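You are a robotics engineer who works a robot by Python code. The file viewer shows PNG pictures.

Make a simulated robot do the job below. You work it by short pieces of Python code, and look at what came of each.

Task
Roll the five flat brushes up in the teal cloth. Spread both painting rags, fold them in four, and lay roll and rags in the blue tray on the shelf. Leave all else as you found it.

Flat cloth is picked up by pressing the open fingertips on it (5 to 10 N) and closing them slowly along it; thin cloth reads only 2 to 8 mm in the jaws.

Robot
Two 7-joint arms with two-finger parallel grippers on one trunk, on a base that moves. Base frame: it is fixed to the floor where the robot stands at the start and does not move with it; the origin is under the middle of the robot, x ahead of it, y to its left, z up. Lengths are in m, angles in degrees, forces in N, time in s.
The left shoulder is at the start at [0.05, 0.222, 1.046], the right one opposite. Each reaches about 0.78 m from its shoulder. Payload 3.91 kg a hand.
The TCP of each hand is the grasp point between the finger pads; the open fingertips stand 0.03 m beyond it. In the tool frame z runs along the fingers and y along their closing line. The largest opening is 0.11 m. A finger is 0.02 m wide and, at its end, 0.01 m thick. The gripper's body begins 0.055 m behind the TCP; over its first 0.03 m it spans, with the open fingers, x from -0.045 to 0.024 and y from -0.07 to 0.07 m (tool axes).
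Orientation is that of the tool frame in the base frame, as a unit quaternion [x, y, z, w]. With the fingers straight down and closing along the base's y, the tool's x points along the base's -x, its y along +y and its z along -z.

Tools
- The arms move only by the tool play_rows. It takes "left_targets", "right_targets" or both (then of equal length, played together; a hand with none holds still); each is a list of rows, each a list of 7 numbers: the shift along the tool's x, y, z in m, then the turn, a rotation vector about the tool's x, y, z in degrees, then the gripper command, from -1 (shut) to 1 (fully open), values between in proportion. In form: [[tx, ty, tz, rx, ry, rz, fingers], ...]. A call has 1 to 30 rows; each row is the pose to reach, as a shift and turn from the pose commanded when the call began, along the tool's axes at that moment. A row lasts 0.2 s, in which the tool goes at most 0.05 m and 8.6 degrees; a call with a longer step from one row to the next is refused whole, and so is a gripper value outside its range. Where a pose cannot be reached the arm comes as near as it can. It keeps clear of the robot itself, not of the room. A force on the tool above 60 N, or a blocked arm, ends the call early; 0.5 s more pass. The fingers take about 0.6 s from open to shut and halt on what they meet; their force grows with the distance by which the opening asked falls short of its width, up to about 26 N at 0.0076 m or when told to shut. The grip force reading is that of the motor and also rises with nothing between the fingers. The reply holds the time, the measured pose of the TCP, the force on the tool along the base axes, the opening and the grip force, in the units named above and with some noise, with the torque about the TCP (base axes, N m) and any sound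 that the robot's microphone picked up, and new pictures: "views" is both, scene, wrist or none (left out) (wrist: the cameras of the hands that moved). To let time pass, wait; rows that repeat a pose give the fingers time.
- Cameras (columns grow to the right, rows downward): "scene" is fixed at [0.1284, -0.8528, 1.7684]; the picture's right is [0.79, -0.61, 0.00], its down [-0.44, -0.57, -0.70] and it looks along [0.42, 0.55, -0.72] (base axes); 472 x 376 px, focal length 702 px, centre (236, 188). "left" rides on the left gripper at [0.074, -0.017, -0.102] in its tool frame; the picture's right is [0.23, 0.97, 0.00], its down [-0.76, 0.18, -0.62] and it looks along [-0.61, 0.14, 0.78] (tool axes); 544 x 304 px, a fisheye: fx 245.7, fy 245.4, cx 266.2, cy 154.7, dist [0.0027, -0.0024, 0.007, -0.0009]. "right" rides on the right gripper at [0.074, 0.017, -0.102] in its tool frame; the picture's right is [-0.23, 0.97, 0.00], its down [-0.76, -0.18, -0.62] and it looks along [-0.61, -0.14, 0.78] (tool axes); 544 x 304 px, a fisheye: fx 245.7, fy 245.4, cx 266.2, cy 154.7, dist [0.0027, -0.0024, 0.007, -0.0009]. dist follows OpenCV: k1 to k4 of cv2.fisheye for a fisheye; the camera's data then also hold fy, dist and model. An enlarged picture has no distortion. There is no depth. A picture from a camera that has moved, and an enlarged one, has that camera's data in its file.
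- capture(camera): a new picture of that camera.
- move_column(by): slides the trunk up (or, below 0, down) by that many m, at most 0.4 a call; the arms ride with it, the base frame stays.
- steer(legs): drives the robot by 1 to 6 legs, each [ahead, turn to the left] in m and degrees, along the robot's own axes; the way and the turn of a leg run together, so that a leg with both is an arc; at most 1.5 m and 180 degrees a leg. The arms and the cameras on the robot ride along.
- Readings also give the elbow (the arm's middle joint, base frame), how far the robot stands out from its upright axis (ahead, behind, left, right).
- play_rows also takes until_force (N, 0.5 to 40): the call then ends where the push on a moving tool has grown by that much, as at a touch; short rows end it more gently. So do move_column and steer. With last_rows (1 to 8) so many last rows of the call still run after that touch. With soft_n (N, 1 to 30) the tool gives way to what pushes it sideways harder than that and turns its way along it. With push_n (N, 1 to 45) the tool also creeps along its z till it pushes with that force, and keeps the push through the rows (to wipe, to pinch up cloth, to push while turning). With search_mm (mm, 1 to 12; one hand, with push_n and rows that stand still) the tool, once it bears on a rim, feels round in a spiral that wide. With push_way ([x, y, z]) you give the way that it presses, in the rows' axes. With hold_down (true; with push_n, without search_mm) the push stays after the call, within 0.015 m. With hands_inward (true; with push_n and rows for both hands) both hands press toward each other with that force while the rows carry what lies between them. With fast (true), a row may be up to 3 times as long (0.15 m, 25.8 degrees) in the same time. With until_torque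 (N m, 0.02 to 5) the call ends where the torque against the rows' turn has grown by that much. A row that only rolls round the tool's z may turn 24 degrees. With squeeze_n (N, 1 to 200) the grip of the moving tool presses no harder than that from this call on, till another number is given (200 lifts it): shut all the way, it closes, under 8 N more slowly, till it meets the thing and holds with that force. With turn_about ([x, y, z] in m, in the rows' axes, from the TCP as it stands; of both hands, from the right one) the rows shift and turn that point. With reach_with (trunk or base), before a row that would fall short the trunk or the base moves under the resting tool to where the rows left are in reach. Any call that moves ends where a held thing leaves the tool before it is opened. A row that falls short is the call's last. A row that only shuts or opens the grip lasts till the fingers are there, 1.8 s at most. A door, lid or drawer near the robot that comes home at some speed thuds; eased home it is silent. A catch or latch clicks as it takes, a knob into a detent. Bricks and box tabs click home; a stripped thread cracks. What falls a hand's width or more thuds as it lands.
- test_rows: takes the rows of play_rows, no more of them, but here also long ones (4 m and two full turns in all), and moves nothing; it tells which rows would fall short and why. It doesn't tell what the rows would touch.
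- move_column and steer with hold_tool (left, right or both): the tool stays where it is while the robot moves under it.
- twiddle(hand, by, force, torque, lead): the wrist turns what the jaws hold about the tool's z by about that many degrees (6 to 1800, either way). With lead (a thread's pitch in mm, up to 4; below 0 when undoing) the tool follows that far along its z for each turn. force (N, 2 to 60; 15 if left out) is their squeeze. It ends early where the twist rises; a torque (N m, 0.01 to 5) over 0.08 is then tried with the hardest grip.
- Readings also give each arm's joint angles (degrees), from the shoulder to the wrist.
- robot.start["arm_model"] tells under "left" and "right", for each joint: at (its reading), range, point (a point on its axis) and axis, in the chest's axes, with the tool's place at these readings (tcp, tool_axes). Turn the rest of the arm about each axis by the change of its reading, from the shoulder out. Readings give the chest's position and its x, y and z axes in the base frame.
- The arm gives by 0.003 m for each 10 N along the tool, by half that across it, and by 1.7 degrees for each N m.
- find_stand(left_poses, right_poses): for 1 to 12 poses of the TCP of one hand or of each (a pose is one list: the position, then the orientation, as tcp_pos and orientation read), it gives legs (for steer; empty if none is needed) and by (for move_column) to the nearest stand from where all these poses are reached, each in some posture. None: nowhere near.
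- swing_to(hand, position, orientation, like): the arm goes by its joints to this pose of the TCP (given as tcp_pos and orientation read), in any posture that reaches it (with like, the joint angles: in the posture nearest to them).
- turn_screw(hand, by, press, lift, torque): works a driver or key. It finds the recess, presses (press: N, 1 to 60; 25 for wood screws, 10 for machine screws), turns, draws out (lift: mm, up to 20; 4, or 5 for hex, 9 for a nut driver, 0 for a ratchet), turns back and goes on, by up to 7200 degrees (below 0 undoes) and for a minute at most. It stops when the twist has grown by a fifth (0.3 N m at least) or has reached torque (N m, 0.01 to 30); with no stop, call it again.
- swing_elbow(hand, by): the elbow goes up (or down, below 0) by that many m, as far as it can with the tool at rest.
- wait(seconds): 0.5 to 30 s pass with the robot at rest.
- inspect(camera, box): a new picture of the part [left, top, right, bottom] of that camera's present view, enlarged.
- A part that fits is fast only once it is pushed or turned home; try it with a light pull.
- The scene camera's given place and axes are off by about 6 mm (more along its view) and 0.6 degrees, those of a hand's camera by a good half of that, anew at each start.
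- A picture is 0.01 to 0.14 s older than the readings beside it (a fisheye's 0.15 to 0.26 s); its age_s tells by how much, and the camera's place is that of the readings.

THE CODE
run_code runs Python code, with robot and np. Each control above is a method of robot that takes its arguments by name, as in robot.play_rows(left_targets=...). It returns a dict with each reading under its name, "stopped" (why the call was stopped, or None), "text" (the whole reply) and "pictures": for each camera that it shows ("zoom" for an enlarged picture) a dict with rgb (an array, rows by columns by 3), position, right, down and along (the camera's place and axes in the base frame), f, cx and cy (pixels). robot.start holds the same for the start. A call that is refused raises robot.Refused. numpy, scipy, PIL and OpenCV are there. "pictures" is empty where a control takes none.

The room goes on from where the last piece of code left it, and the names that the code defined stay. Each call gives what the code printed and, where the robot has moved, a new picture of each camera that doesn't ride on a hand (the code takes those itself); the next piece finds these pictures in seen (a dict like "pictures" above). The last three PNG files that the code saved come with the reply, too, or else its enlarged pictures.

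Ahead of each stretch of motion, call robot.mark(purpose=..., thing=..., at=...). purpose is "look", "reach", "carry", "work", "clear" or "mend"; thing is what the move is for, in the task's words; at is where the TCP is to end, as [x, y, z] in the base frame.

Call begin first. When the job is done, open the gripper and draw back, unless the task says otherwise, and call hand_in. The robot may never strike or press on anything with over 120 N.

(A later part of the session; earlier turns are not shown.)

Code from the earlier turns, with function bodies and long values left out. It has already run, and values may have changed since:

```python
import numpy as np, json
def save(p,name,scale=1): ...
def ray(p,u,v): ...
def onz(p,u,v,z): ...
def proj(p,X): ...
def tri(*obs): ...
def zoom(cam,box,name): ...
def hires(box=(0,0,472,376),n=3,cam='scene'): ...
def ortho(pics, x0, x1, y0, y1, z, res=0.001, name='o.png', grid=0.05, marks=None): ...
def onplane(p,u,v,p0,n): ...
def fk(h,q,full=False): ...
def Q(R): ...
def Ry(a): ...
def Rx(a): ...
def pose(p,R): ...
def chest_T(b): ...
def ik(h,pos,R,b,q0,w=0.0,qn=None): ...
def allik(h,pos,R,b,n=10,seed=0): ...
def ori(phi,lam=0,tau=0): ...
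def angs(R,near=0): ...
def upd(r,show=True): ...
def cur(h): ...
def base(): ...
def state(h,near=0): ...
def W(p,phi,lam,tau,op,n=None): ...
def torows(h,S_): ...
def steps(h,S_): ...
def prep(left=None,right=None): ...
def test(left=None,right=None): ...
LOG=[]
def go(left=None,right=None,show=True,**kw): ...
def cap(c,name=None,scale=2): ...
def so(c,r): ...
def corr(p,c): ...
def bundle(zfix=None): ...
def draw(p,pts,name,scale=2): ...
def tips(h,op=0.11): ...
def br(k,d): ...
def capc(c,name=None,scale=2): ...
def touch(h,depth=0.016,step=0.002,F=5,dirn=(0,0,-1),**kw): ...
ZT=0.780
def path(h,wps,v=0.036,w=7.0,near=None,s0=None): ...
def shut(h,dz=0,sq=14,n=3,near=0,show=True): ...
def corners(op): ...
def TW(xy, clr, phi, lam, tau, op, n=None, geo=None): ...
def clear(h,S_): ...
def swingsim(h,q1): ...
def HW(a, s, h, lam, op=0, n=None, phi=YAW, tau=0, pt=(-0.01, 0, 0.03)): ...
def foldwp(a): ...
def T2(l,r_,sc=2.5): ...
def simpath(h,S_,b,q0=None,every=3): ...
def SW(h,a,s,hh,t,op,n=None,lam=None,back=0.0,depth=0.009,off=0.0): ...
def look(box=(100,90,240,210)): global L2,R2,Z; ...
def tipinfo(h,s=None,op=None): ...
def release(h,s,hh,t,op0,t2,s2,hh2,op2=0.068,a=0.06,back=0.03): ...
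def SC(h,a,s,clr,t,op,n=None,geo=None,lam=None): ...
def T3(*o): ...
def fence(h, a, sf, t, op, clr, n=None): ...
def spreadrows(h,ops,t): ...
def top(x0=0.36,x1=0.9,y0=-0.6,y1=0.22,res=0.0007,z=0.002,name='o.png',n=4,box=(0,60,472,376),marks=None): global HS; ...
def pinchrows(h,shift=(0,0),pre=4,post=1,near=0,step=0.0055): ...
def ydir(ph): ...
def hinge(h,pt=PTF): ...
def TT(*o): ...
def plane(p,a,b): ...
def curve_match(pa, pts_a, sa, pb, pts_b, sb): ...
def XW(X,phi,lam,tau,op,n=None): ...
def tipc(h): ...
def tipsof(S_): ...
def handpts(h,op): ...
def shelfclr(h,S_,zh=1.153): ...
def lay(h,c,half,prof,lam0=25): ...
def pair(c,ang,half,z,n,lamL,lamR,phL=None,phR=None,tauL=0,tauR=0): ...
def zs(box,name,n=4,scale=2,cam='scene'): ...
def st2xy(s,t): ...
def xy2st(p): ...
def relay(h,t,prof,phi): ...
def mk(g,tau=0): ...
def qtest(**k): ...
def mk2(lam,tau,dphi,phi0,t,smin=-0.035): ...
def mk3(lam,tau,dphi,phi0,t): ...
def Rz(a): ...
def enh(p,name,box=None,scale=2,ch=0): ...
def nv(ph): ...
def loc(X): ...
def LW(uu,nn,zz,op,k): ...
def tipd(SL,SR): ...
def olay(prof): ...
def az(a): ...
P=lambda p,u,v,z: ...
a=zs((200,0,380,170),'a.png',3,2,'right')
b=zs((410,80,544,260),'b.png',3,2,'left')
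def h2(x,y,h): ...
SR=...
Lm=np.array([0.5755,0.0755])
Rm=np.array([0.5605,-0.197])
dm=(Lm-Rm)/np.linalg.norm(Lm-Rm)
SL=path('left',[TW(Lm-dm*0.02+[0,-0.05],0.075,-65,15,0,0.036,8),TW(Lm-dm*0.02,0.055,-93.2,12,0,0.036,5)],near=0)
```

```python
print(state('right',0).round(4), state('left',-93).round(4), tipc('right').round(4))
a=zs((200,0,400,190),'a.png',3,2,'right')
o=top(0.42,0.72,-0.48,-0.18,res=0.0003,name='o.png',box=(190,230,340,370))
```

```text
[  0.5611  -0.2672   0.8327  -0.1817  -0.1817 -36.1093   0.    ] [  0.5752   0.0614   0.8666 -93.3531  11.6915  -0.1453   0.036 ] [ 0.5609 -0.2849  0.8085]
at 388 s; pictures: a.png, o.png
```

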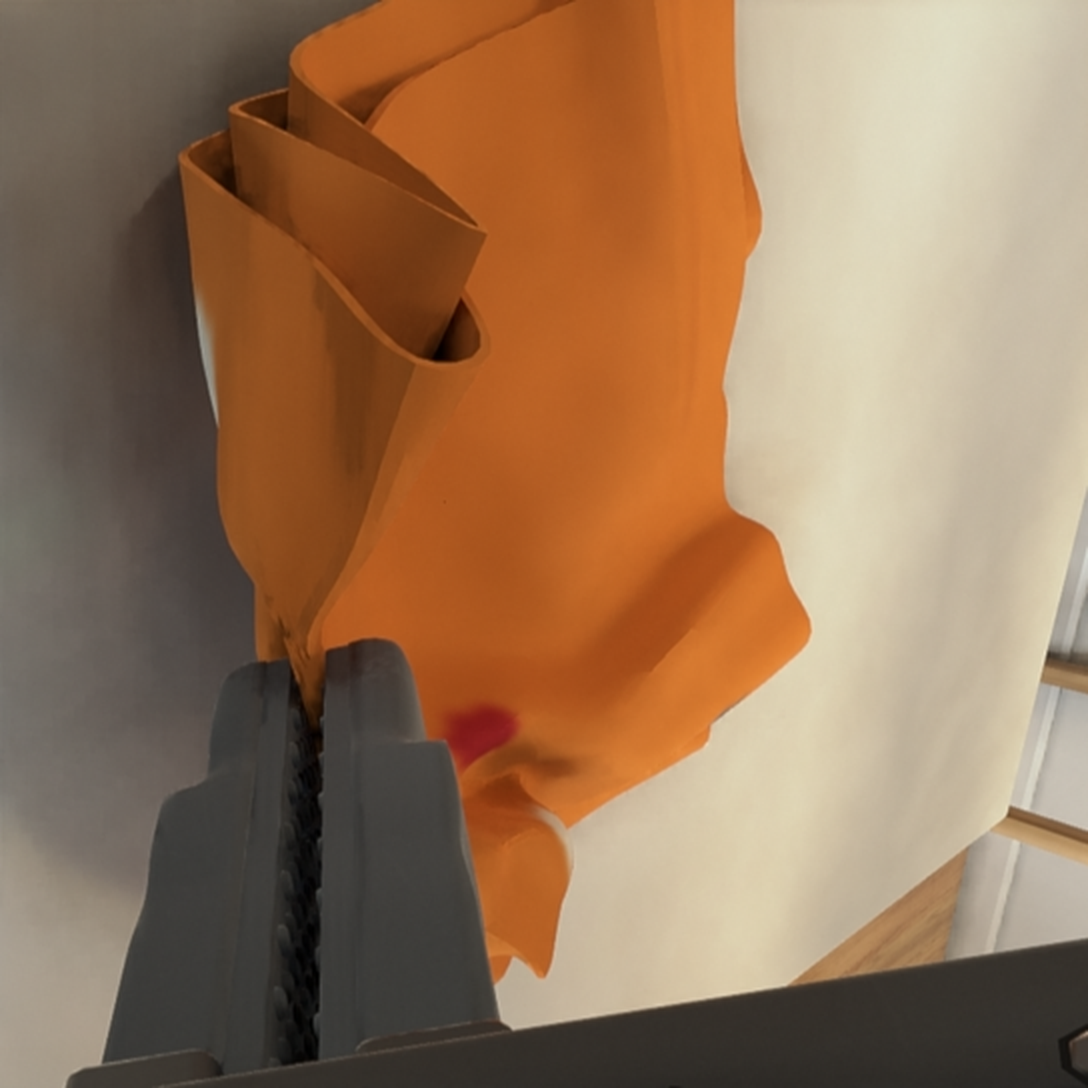

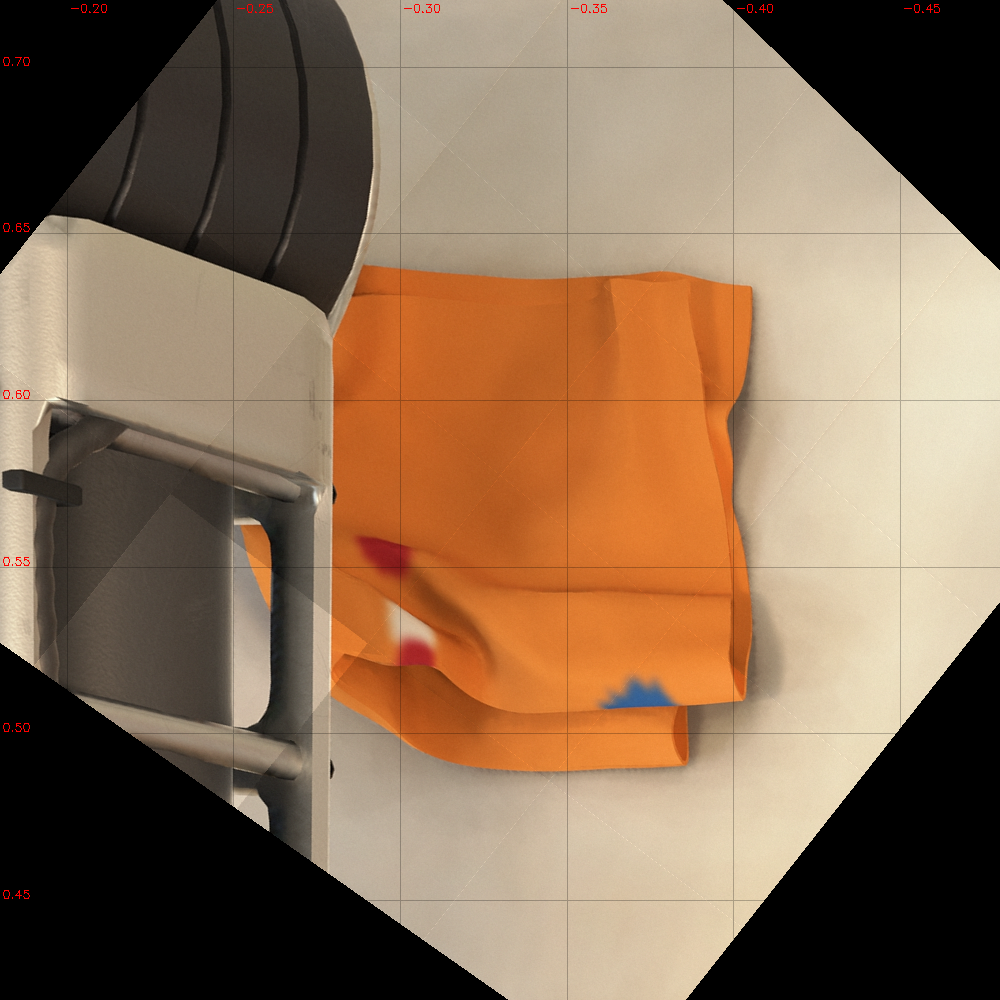

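```python
SR=path('right',[XW(h2(0.561,-0.268,0.016),0,0,-39,0,3),TW([0.561,-0.252],0.003,0,0,-40,0,3,geo=0.004)],near=0)
t=qtest(right=SR); print(t)
if 'every row' in t:
    robot.mark(purpose='work',thing='orange painting rag (lay its spine flat)',at=list(map(float,SR[-1,:3])))
    r=go(right=SR)
    pr=capc('right','r.png',2)
    a=zs((190,0,390,190),'a.png',3,2,'right')
    o=top(0.42,0.72,-0.48,-0.18,res=0.0003,name='o.png',box=(190,230,340,370))
```

```text
every row is in reach
left [0.5751 0.0616 0.8664] [-93.3  11.7  -0.2] open 0.0371 gf 0.1 F [-0.3, 0.3, -1.2] q [99, 59, -99, 112, -79, 78, -42] el [0.387, 0.316, 1.069]
right [ 0.5619 -0.2329  0.8128] [  0.2  -0.2 -40. ] open 0.0031 gf 25.7 F [-1.1, -1.0, 2.1] q [101, 0, -120, 90, -82, 100, 84] el [0.512, -0.36, 1.095]
t 389.5 stopped None chest [0.1686, -0.1513, 1.0464] {}
["right joints allow a turn about the tool's z of: [90.0, -250.0]"]
at 390 s; pictures: scene, r.png, a.png, o.png
```

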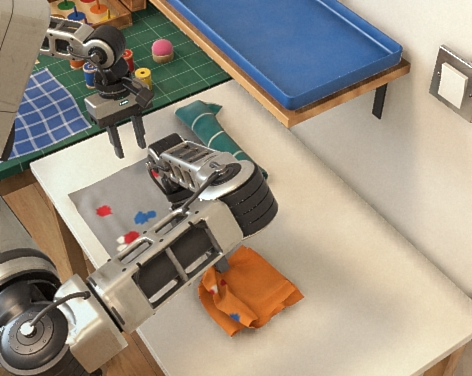

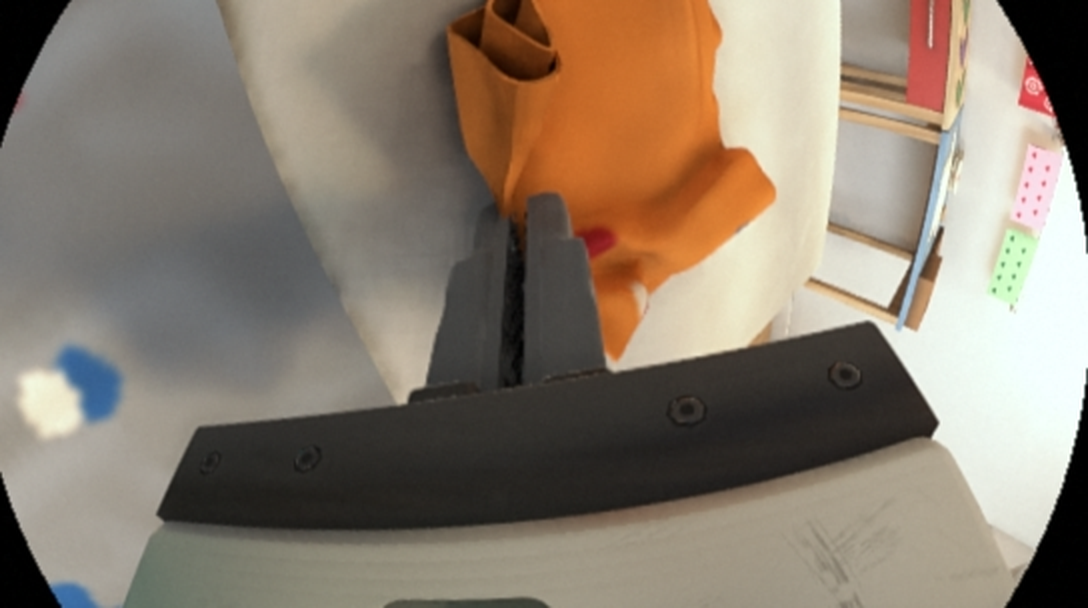

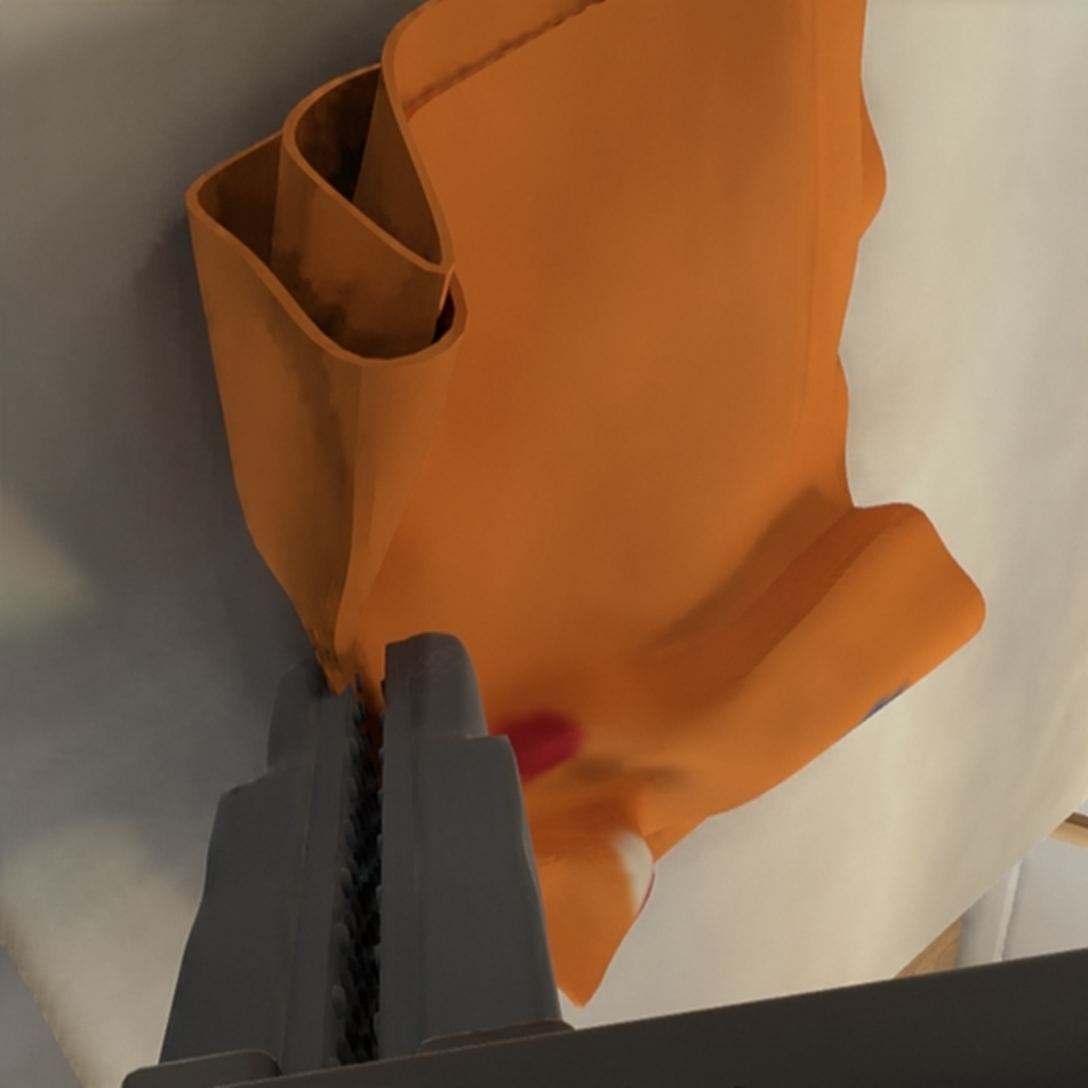

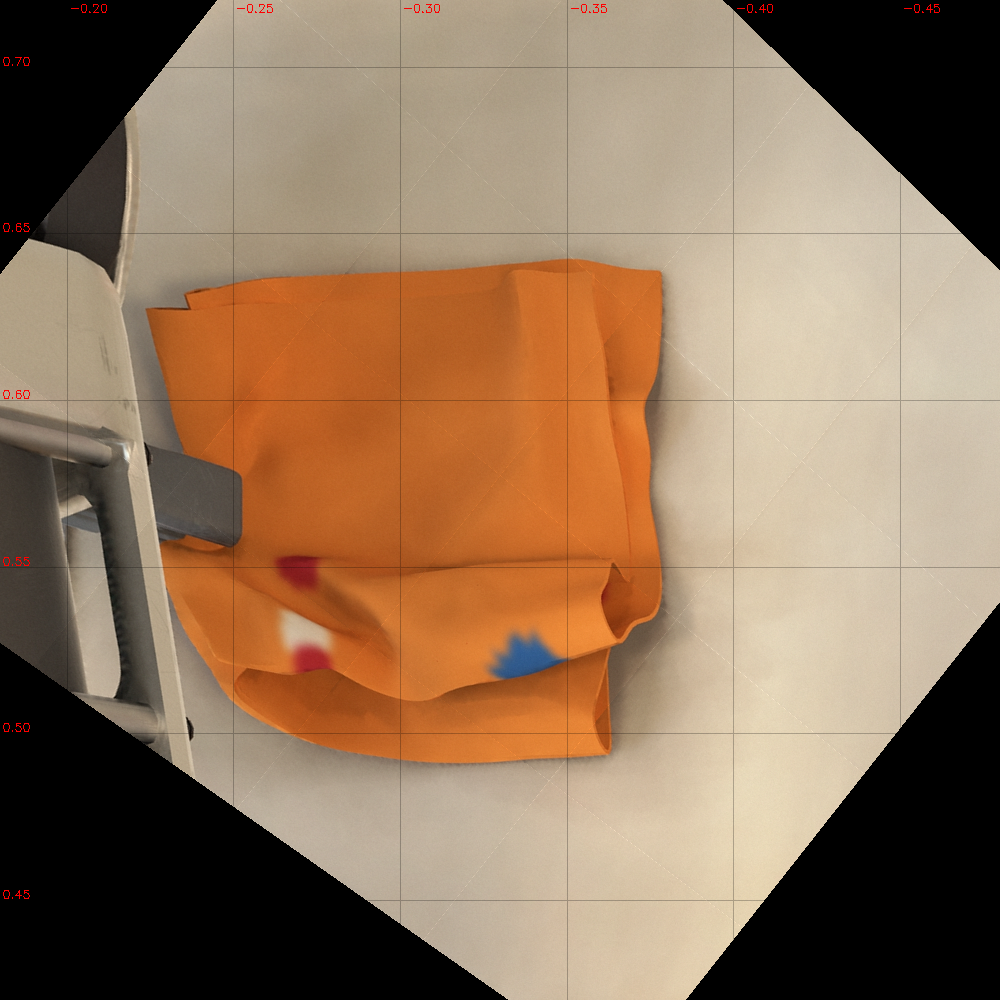

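```python
Ry_=ori(0,0,-40)[:,1]; T0=tipc('right'); print(T0,Ry_)
o1=0.022
X1=T0-Ry_*(o1-0.003)/2+[0,0,0.001]
SR=path('right',[XW(X1,0,0,-40,o1,2),XW(X1+[0,0.003,0.001],0,0,-40,o1,2),XW(X1+[0,0.032,0.02],6,0,-30,0.03,3),TW(Rm+dm*0.02,0.06,60,8,-5,0.036,8),TW(Rm+dm*0.02,0.055,86.8,12,0,0.036,4)],near=0)
t=qtest(right=SR); print(t,len(SR))
print([round(clear(s),4) if False else None for s in SR][:1])
print(np.array([ (corners(max(s[6],0.003))@ori(*s[3:6]).T+s[:3])[:,2].min()-ZT for s in SR]).round(4))
if 'every row' in t:
    robot.mark(purpose='clear',thing='orange painting rag',at=list(map(float,SR[-1,:3])))
    r=go(right=SR)
    pr=capc('right','r.png',2)
    ps=zs((190,220,340,360),'s.png',3,2)
    o=top(0.42,0.72,-0.48,-0.18,res=0.0003,name='o.png',box=(190,220,340,360))
```

```text
[ 0.5619 -0.2522  0.7898] [ 0.     -0.766   0.6428]
every row is in reach 19
[None]
[-0.0024 -0.0075 -0.0072 -0.0065 -0.0028  0.0054  0.0132  0.0205  0.0283
  0.0361  0.043   0.0491  0.0542  0.0581  0.06    0.0603  0.0597  0.058
  0.055 ]
left [0.5752 0.0616 0.8666] [-93.3  11.7  -0.2] open 0.0371 gf 0.1 F [-0.6, 0.3, -1.3] q [99, 59, -99, 112, -79, 78, -42] el [0.387, 0.316, 1.068]
right [ 0.5609 -0.1834  0.8666] [86.7 12.1 -0.1] open 0.0358 gf 0.2 F [-1.2, -0.6, -1.7] q [99, 29, -99, 109, -83, 71, -8] el [0.485, -0.5, 1.084]
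t 393.8 stopped None chest [0.1687, -0.1514, 1.0459] {}
["right joints allow a turn about the tool's z of: [180.0, -160.0]"]
at 394 s; pictures: scene, r.png, s.png, o.png
```

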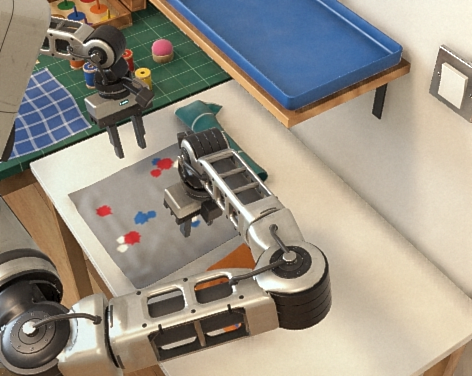

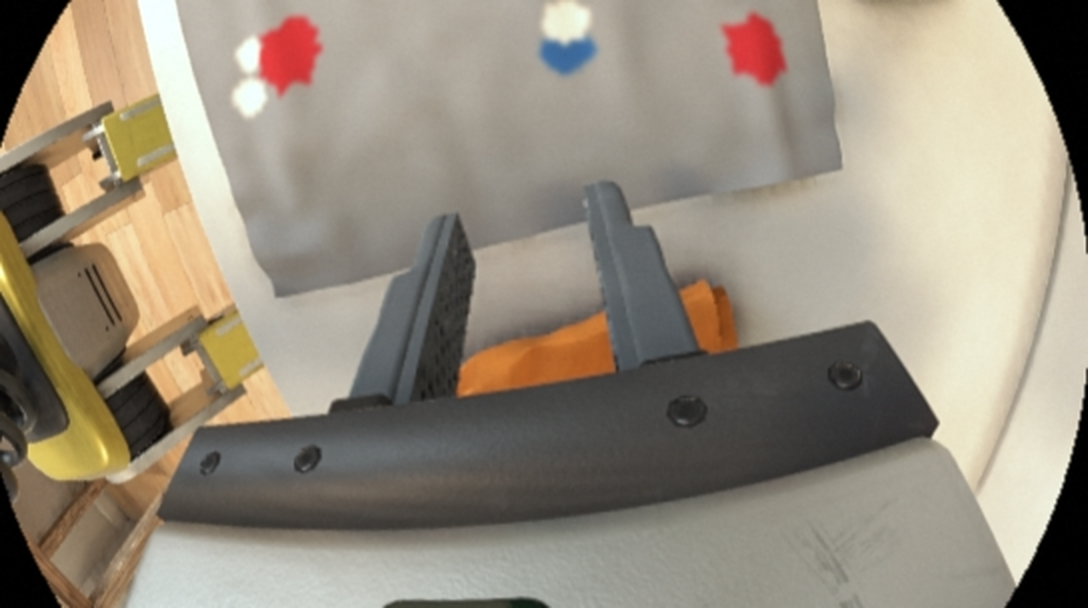

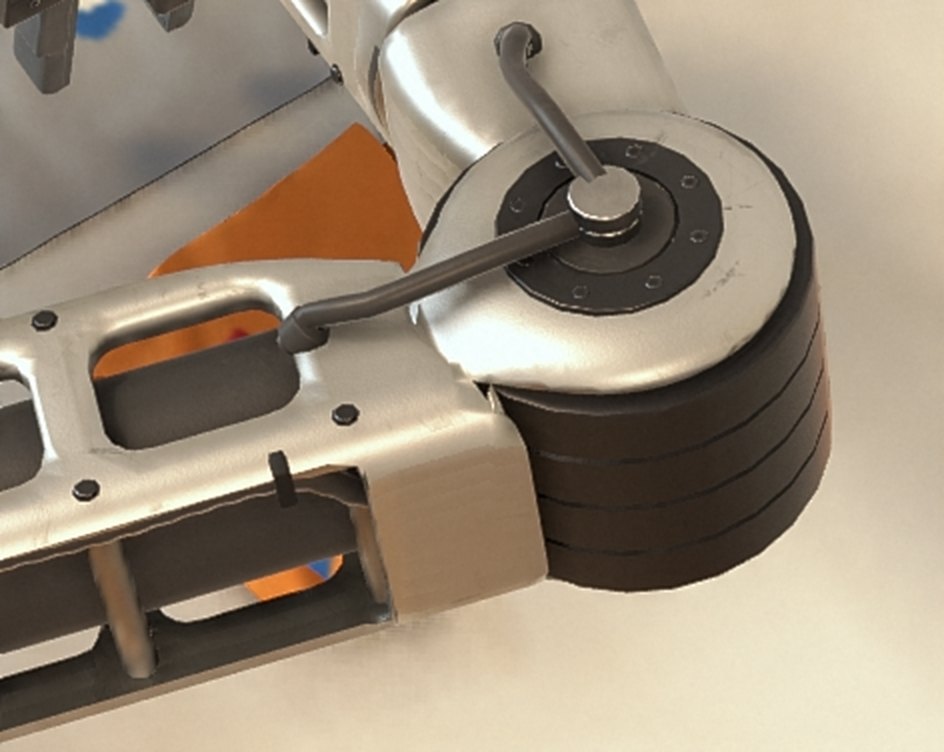

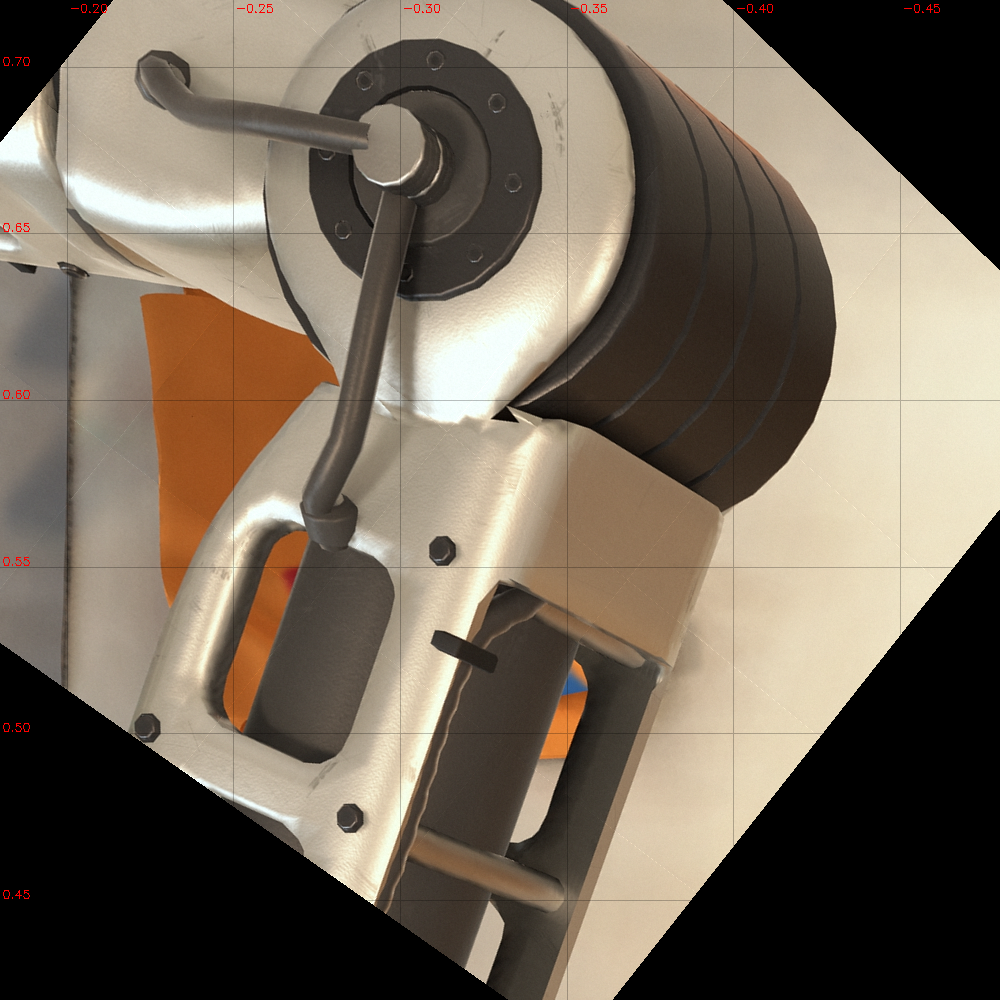

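```python
pl=capc('left','l.png',2); pr=capc('right','r.png',2)
z0=0.782
FLc=P(pl,220,201,z0); NLc=P(pl,781,290,z0); NRc=P(pr,277,297,z0); FRc=P(pr,843,167,z0)
print(FLc,NLc,NRc,FRc)
print((FLc+NLc)/2,(FRc+NRc)/2,np.linalg.norm(FLc-NLc),np.linalg.norm(FRc-NRc))
print(P(pl,520,246,z0),P(pr,540,230,z0))
print(tipc('left'),tipc('right'))
print(xy2st(((FLc+NLc)/2)[:2]),xy2st(((FRc+NRc)/2)[:2]))
```

```text
[0.7102 0.0714 0.782 ] [0.4338 0.0774 0.782 ] [ 0.4233 -0.1899  0.782 ] [ 0.695  -0.1964  0.782 ]
[0.572  0.0744 0.782 ] [ 0.5592 -0.1931  0.782 ] 0.27646511534007323 0.27177774007449534
[0.5684 0.0767 0.782 ] [ 0.5576 -0.1943  0.782 ]
[0.5748 0.0555 0.8372] [ 0.5613 -0.1771  0.8373]
[0.1611 0.1473] [ 0.169  -0.1204]
at 394 s; pictures: l.png, r.png
```

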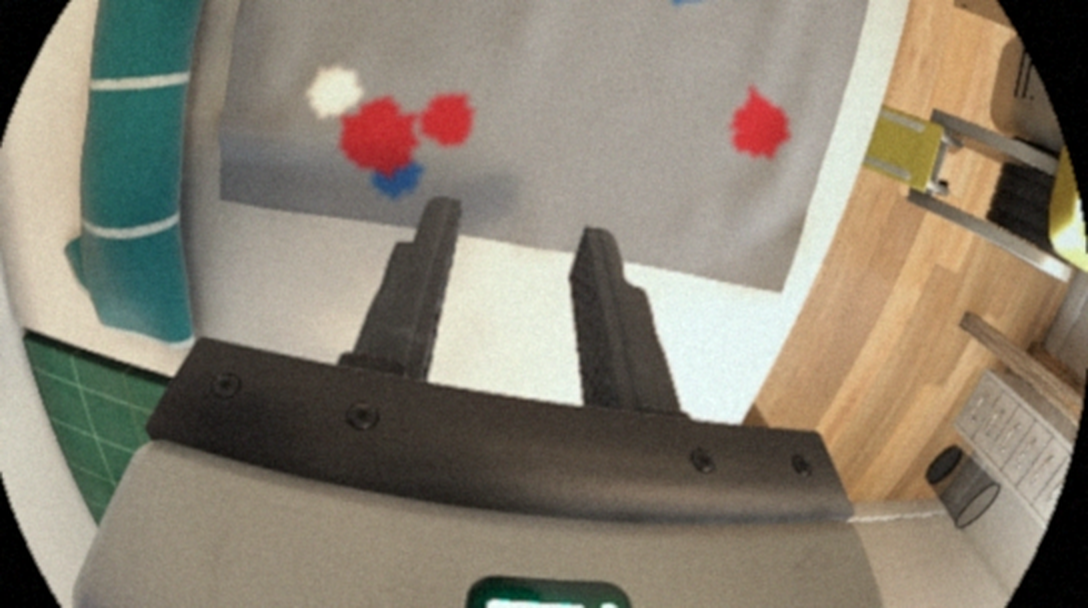

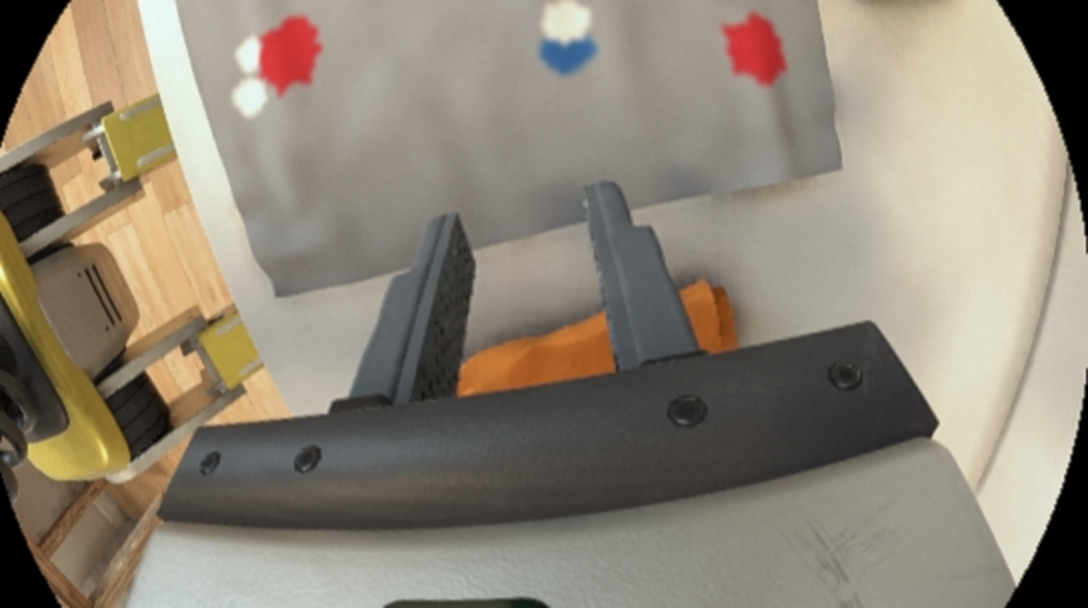

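```python
def lowclr(S): return np.array([(corners(max(s[6],0.003))@ori(*s[3:6]).T+s[:3])[:,2].min()-ZT for s in S])
PL=np.array([0.572,0.0555]); PR=np.array([0.561,-0.175])
SL=path('left',[TW(PL,0.02,-92.7,11,0,0.036,2),TW(PL,0.0045,-92.7,10,0,0.036,3)],near=-93)
SR=path('right',[TW(PR,0.02,87.3,11,0,0.036,2),TW(PR,0.0045,87.3,10,0,0.036,3)],near=87)
t=qtest(left=SL,right=SR); print(t,lowclr(SL).min(),lowclr(SR).min())
if 'every row' in t:
    robot.mark(purpose='reach',thing='grey painting rag (middle of both side edges)',at=list(map(float,SL[-1,:3])))
    r=go(left=SL,right=SR,show=False)
    AL=pinchrows('left',near=-93,step=0.0035); AR=pinchrows('right',near=87,step=0.0035)
    r=go(left=AL[:-2],right=AR[:-2],push_n=8,squeeze_n=20)
    pl=capc('left','l.png',2); pr=capc('right','r.png',2)
```

```text
every row is in reach 0.0044999999999998375 0.0044999999999998375
left [0.5719 0.0588 0.8129] [-92.4  10.1   0.3] open 0.0131 gf 1.9 F [-1.4, -0.6, 7.6] q [94, 58, -104, 113, -86, 71, -39] el [0.394, 0.312, 1.053]
right [ 0.5604 -0.1787  0.8125] [87.2 10.2 -0.3] open 0.0128 gf 0.9 F [-2.4, -1.2, 8.2] q [94, 26, -103, 107, -89, 68, -7] el [0.494, -0.487, 1.059]
t 397.7 stopped None chest [0.1676, -0.1516, 1.0461] {}
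["left joints allow a turn about the tool's z of: [130.0, -210.0]", "right joints allow a turn about the tool's z of: [180.0, -160.0]"]
at 398 s; pictures: scene, l.png, r.png
```

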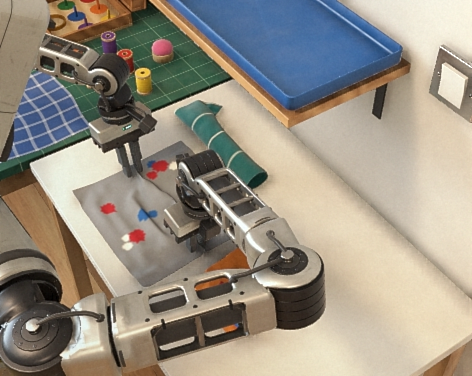

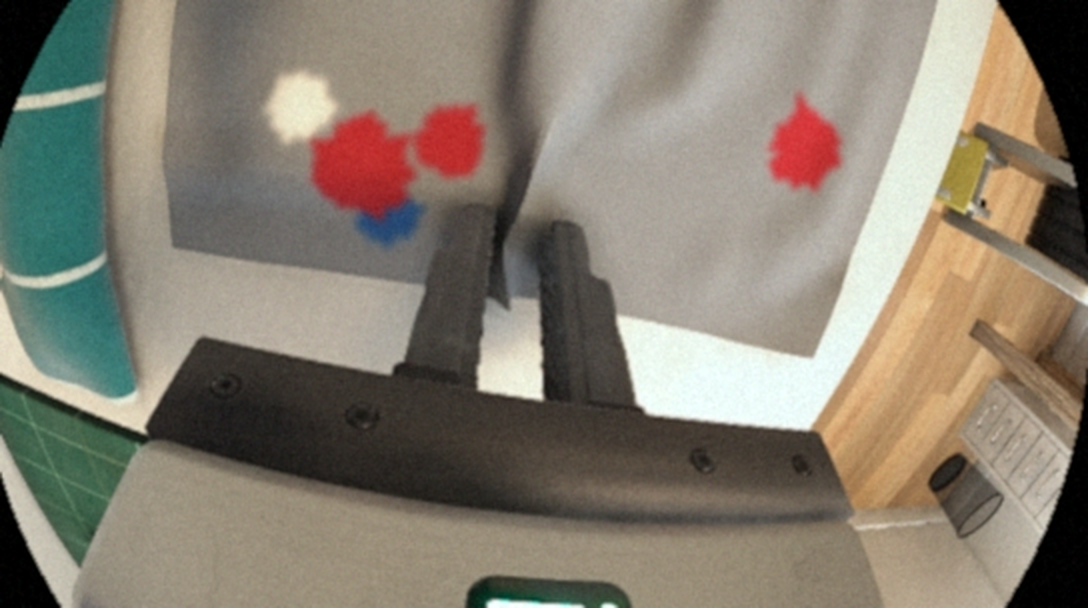

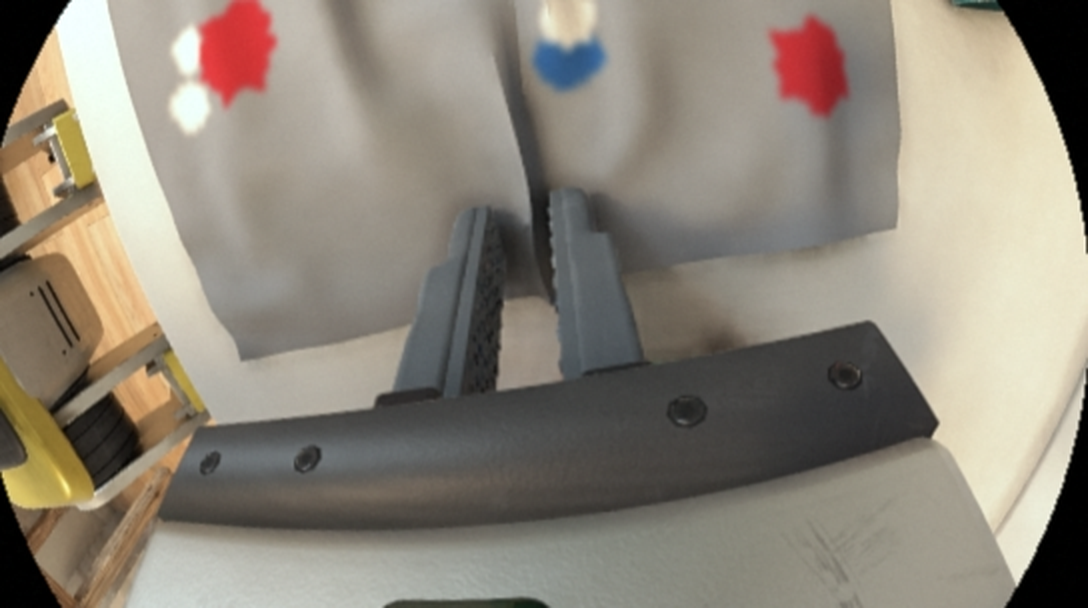

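```python
r=go(left=AL[-2:],right=AR[-2:],push_n=8,squeeze_n=20)
print(tipc('left'),tipc('right'),np.linalg.norm(tipc('left')-tipc('right')))
ol,orr=r['left_opening'] if 'left_opening' in r else None, None
print([k for k in r.keys()])
```

```text
left [0.572  0.0599 0.8128] [-92.9  10.7   0.4] open 0.0023 gf 26.0 F [0.5, -1.6, 6.4] q [94, 58, -104, 113, -86, 71, -40] el [0.392, 0.314, 1.052]
right [ 0.5613 -0.1792  0.8125] [87.3  9.9 -0.1] open 0.0022 gf 26.1 F [-1.9, -2.2, 7.7] q [94, 26, -103, 107, -89, 68, -7] el [0.494, -0.486, 1.059]
t 398.6 stopped None chest [0.1679, -0.1516, 1.0462] {}
["left joints allow a turn about the tool's z of: [130.0, -210.0]", "right joints allow a turn about the tool's z of: [180.0, -160.0]"]
[0.5719 0.0543 0.7833] [ 0.5616 -0.1741  0.7829] 0.22861058433484083
['stopped', 'text', 'time_s', 'left_tcp_pos', 'left_orientation', 'left_force', 'left_wrist_torque', 'left_opening', 'left_gripper_force', 'left_joint angles', 'left_elbow', 'right_tcp_pos', 'right_orientation', 'right_force', 'right_wrist_torque', 'right_opening', 'right_gripper_force', 'right_joint angles', 'right_elbow', "left joints allow a turn about the tool's z of", "right joints allow a turn about the tool's z of", 'trunk travel left (down, up)', 'robot x, y, heading', 'stands out', 'chest position', 'chest axes', 'pictures']
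at 399 s; pictures: scene
```

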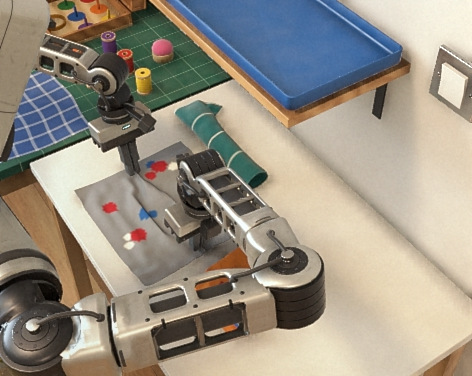

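```python
ok=True
for h,nr in (('left',-93),('right',87)):
    s=state(h,nr); S_=np.array([s]*4); S_[:,2]+=np.linspace(0,0.15,4); ok&=shelfclr(h,S_)>0.012
if ok:
    robot.mark(purpose='work',thing='grey painting rag (lift by its middle line: first fold)',at=list(map(float,cur('left')[0]+[0,0,0.148])))
    r=robot.move_column(by=0.148); LOG.append(r['text']); upd(r,True); print(r['trunk travel left (down, up)'], r['stands out'])
    ps=zs((60,90,330,330),'s.png',3,2)
    pl=capc('left','l.png',2); pr=capc('right','r.png',2)
```

```text
left hand-shelf 0.054
right hand-shelf 0.048
left [0.5725 0.0606 0.9563] [-92.9  10.7   0.1] open 0.0023 gf 25.9 F [-1.0, -0.3, -2.3] q [94, 58, -104, 112, -86, 70, -40] el [0.393, 0.313, 1.2]
right [ 0.5611 -0.1796  0.9559] [87.1  9.8  0. ] open 0.0022 gf 25.6 F [-1.8, -1.4, -0.6] q [94, 26, -104, 107, -89, 68, -7] el [0.494, -0.486, 1.206]
t 400.8 stopped None chest [0.1687, -0.1514, 1.1937] {}
[-0.436, 0.046] [0.46, 0.29, 0.53, 0.39]
at 401 s; pictures: scene, s.png, l.png, r.png
```

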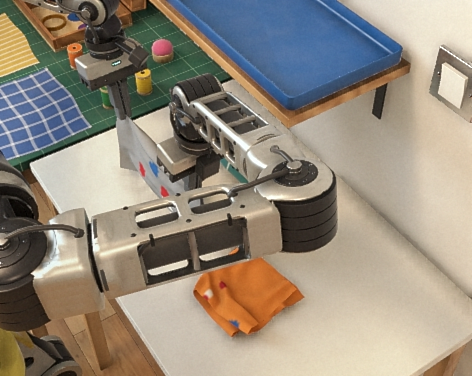

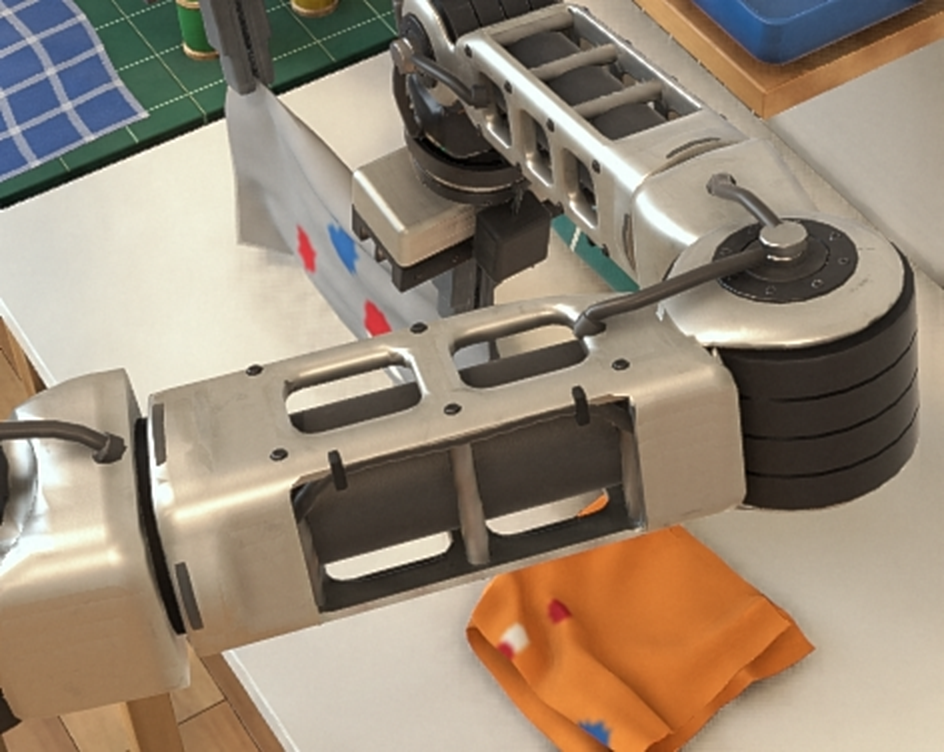

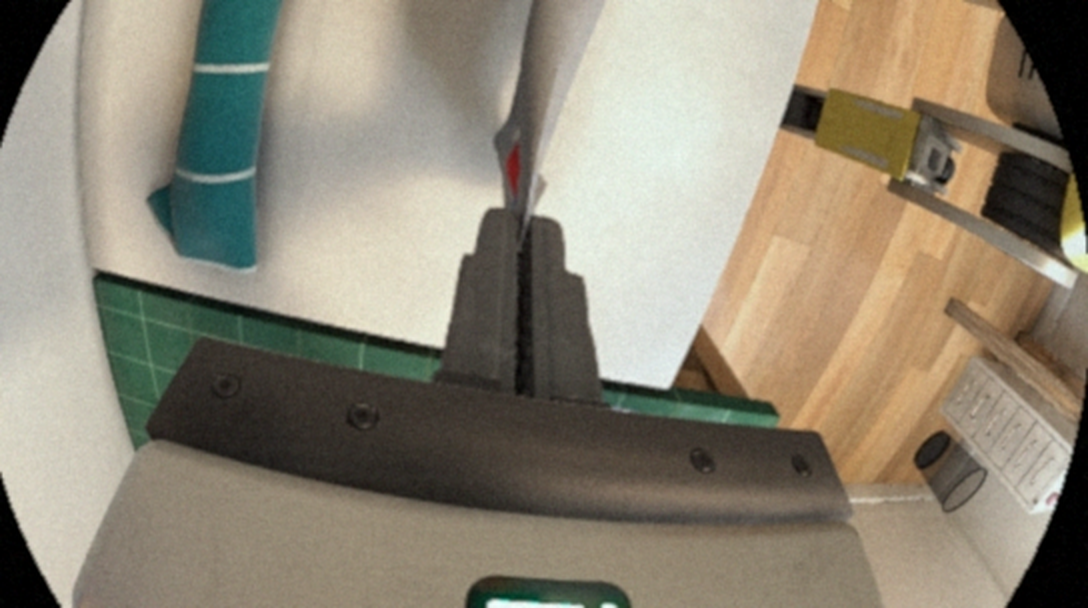

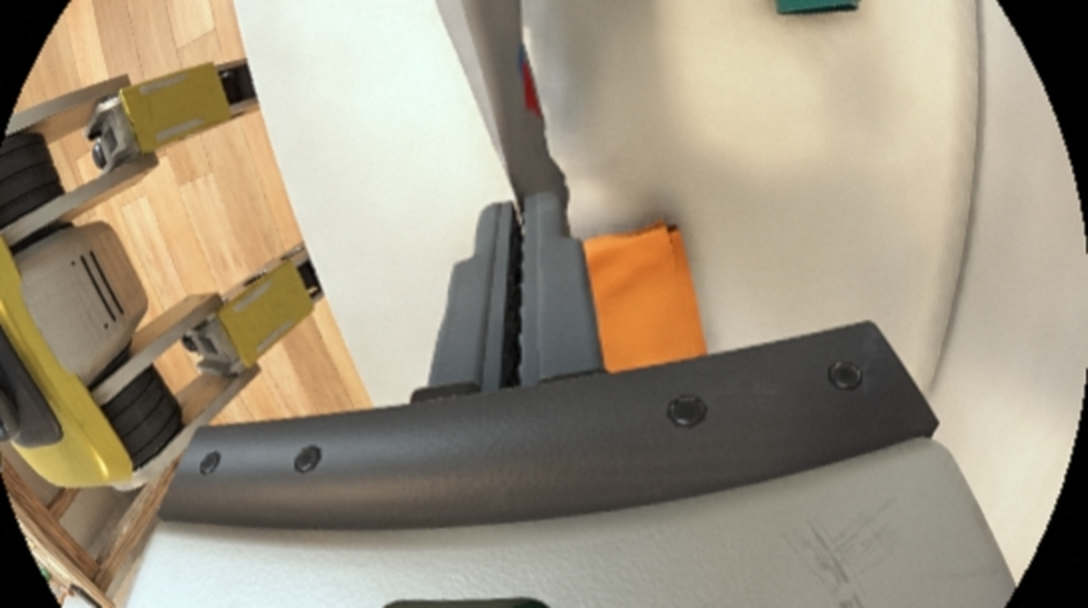

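```python
o=top(0.44,0.68,-0.42,-0.18,res=0.00025,name='o.png',box=(180,235,320,350))
TL,TR=tipc('left'),tipc('right'); print(TL,TR)
mid=(TL+TR)/2; half=np.array([0.0055,0.1148,0])
prof=[(0.62,-0.052,0.150,14,3),(0.66,-0.047,0.146,28,3),(0.63,-0.046,0.122,29,3),(0.585,-0.044,0.098,30,3),(0.54,-0.042,0.056,32,3),(0.503,-0.04,0.022,35,3),(0.485,-0.04,0.012,36,3)]
SL=path('left',[XW(np.array([x,y,ZT+hh])+half,-92.7,10.5,ta,0,n) for x,y,hh,ta,n in prof],near=-93)
SR=path('right',[XW(np.array([x,y,ZT+hh])-half,87.3,10,-ta,0,n) for x,y,hh,ta,n in prof],near=87)
print(len(SL),len(SR),qtest(left=SL,right=SR)); print(tipd(SL,SR)); shelfclr('left',SL); shelfclr('right',SR); print(lowclr(SL).min(),lowclr(SR).min())
g=zs((105,100,205,215),'g.png',3,2)
```

```text
[0.5723 0.055  0.9268] [ 0.5614 -0.1745  0.9263]
21 21 every row is in reach
[0.23, 0.23, 0.23, 0.23, 0.23, 0.23, 0.23, 0.23, 0.23, 0.23, 0.23, 0.23, 0.23, 0.23, 0.23, 0.23, 0.23, 0.23, 0.23, 0.23, 0.23]
left hand-shelf 0.032
right hand-shelf 0.027
0.004941723732201475 0.005011196835473797
at 401 s; pictures: scene, o.png, g.png
```

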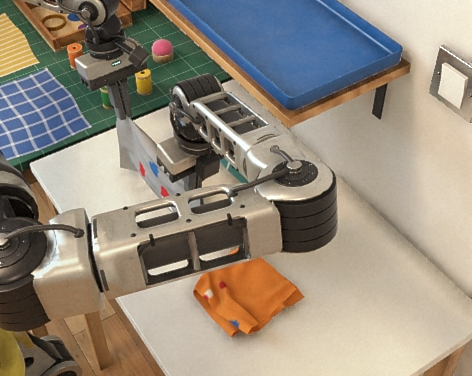

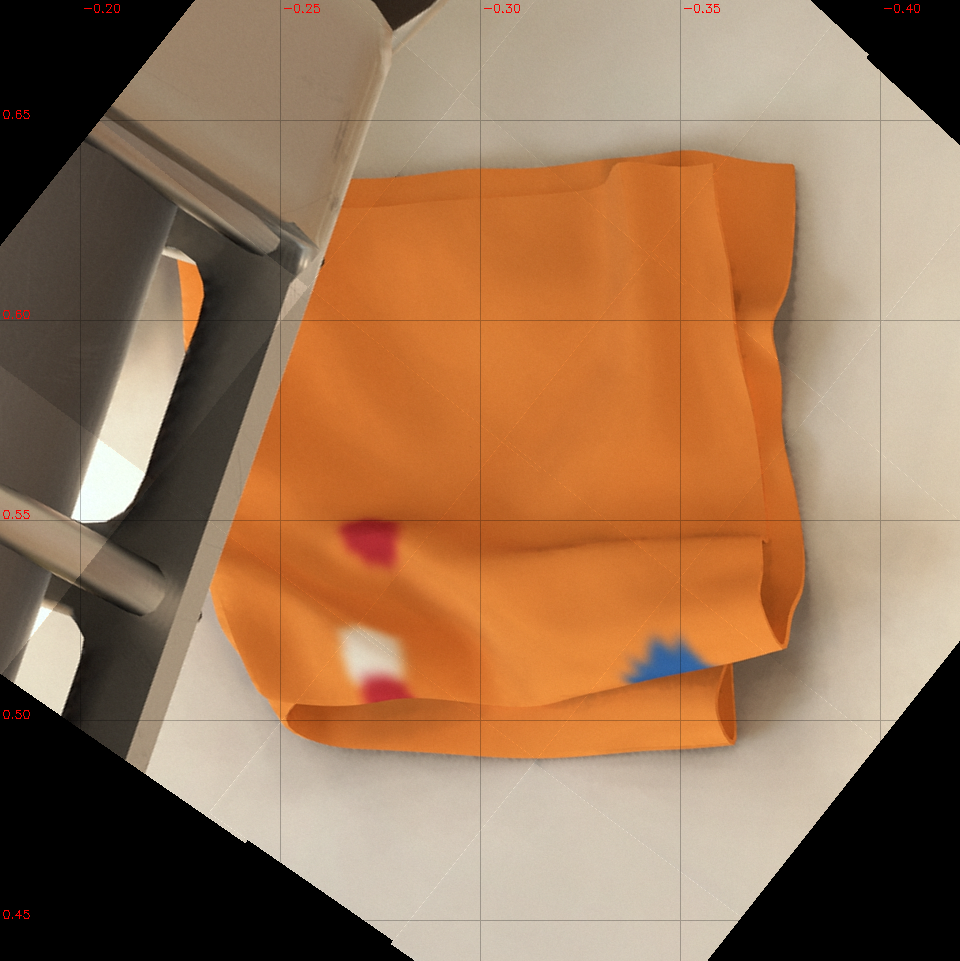

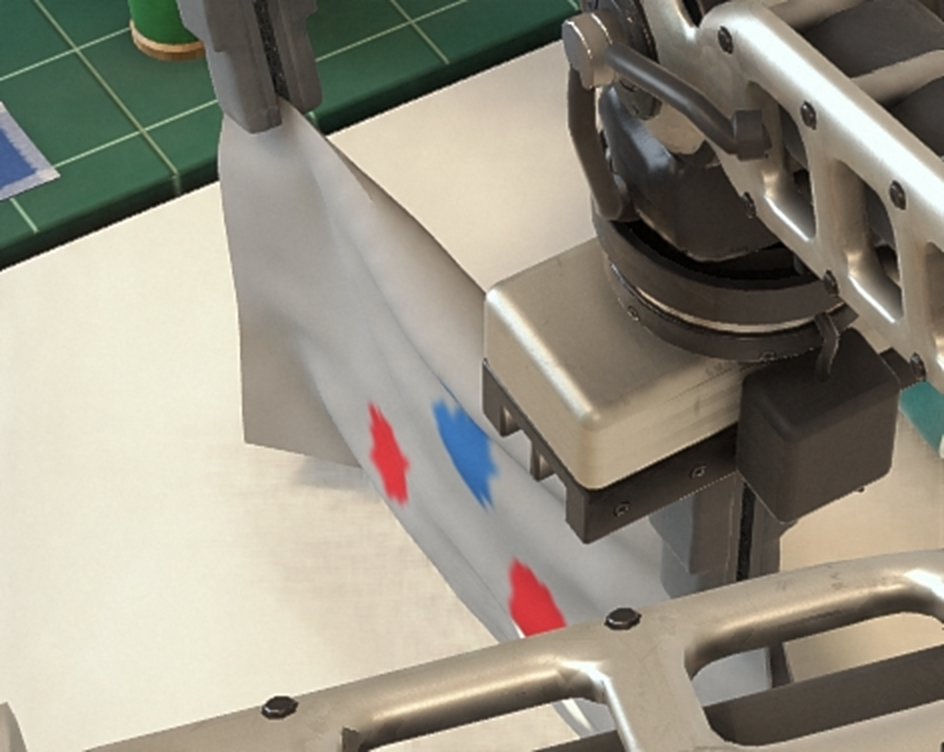

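```python
robot.mark(purpose='work',thing='grey painting rag (lay it down folded in half)',at=list(map(float,SL[-1,:3])))
r=go(left=SL,right=SR)
g=zs((60,110,280,320),'g.png',3,2)
pl=capc('left','l.png',2); pr=capc('right','r.png',2)
```

```text
left [0.4729 0.0809 0.8166] [-92.7  10.5  35.7] open 0.0023 gf 26.5 F [1.0, 0.2, -0.9] q [-30, 50, -14, 132, -164, 50, -50] el [0.139, 0.294, 1.013]
right [ 0.4629 -0.1606  0.8162] [ 87.9   9.5 -35.8] open 0.0022 gf 26.1 F [-0.9, -2.3, -2.1] q [72, 9, -129, 121, -163, 85, 45] el [0.496, -0.405, 1.092]
t 406.6 stopped None chest [0.1688, -0.1514, 1.1936] {}
["left joints allow a turn about the tool's z of: [120.0, -130.0]", "right joints allow a turn about the tool's z of: [130.0, -240.0]"]
at 407 s; pictures: scene, g.png, l.png, r.png
```

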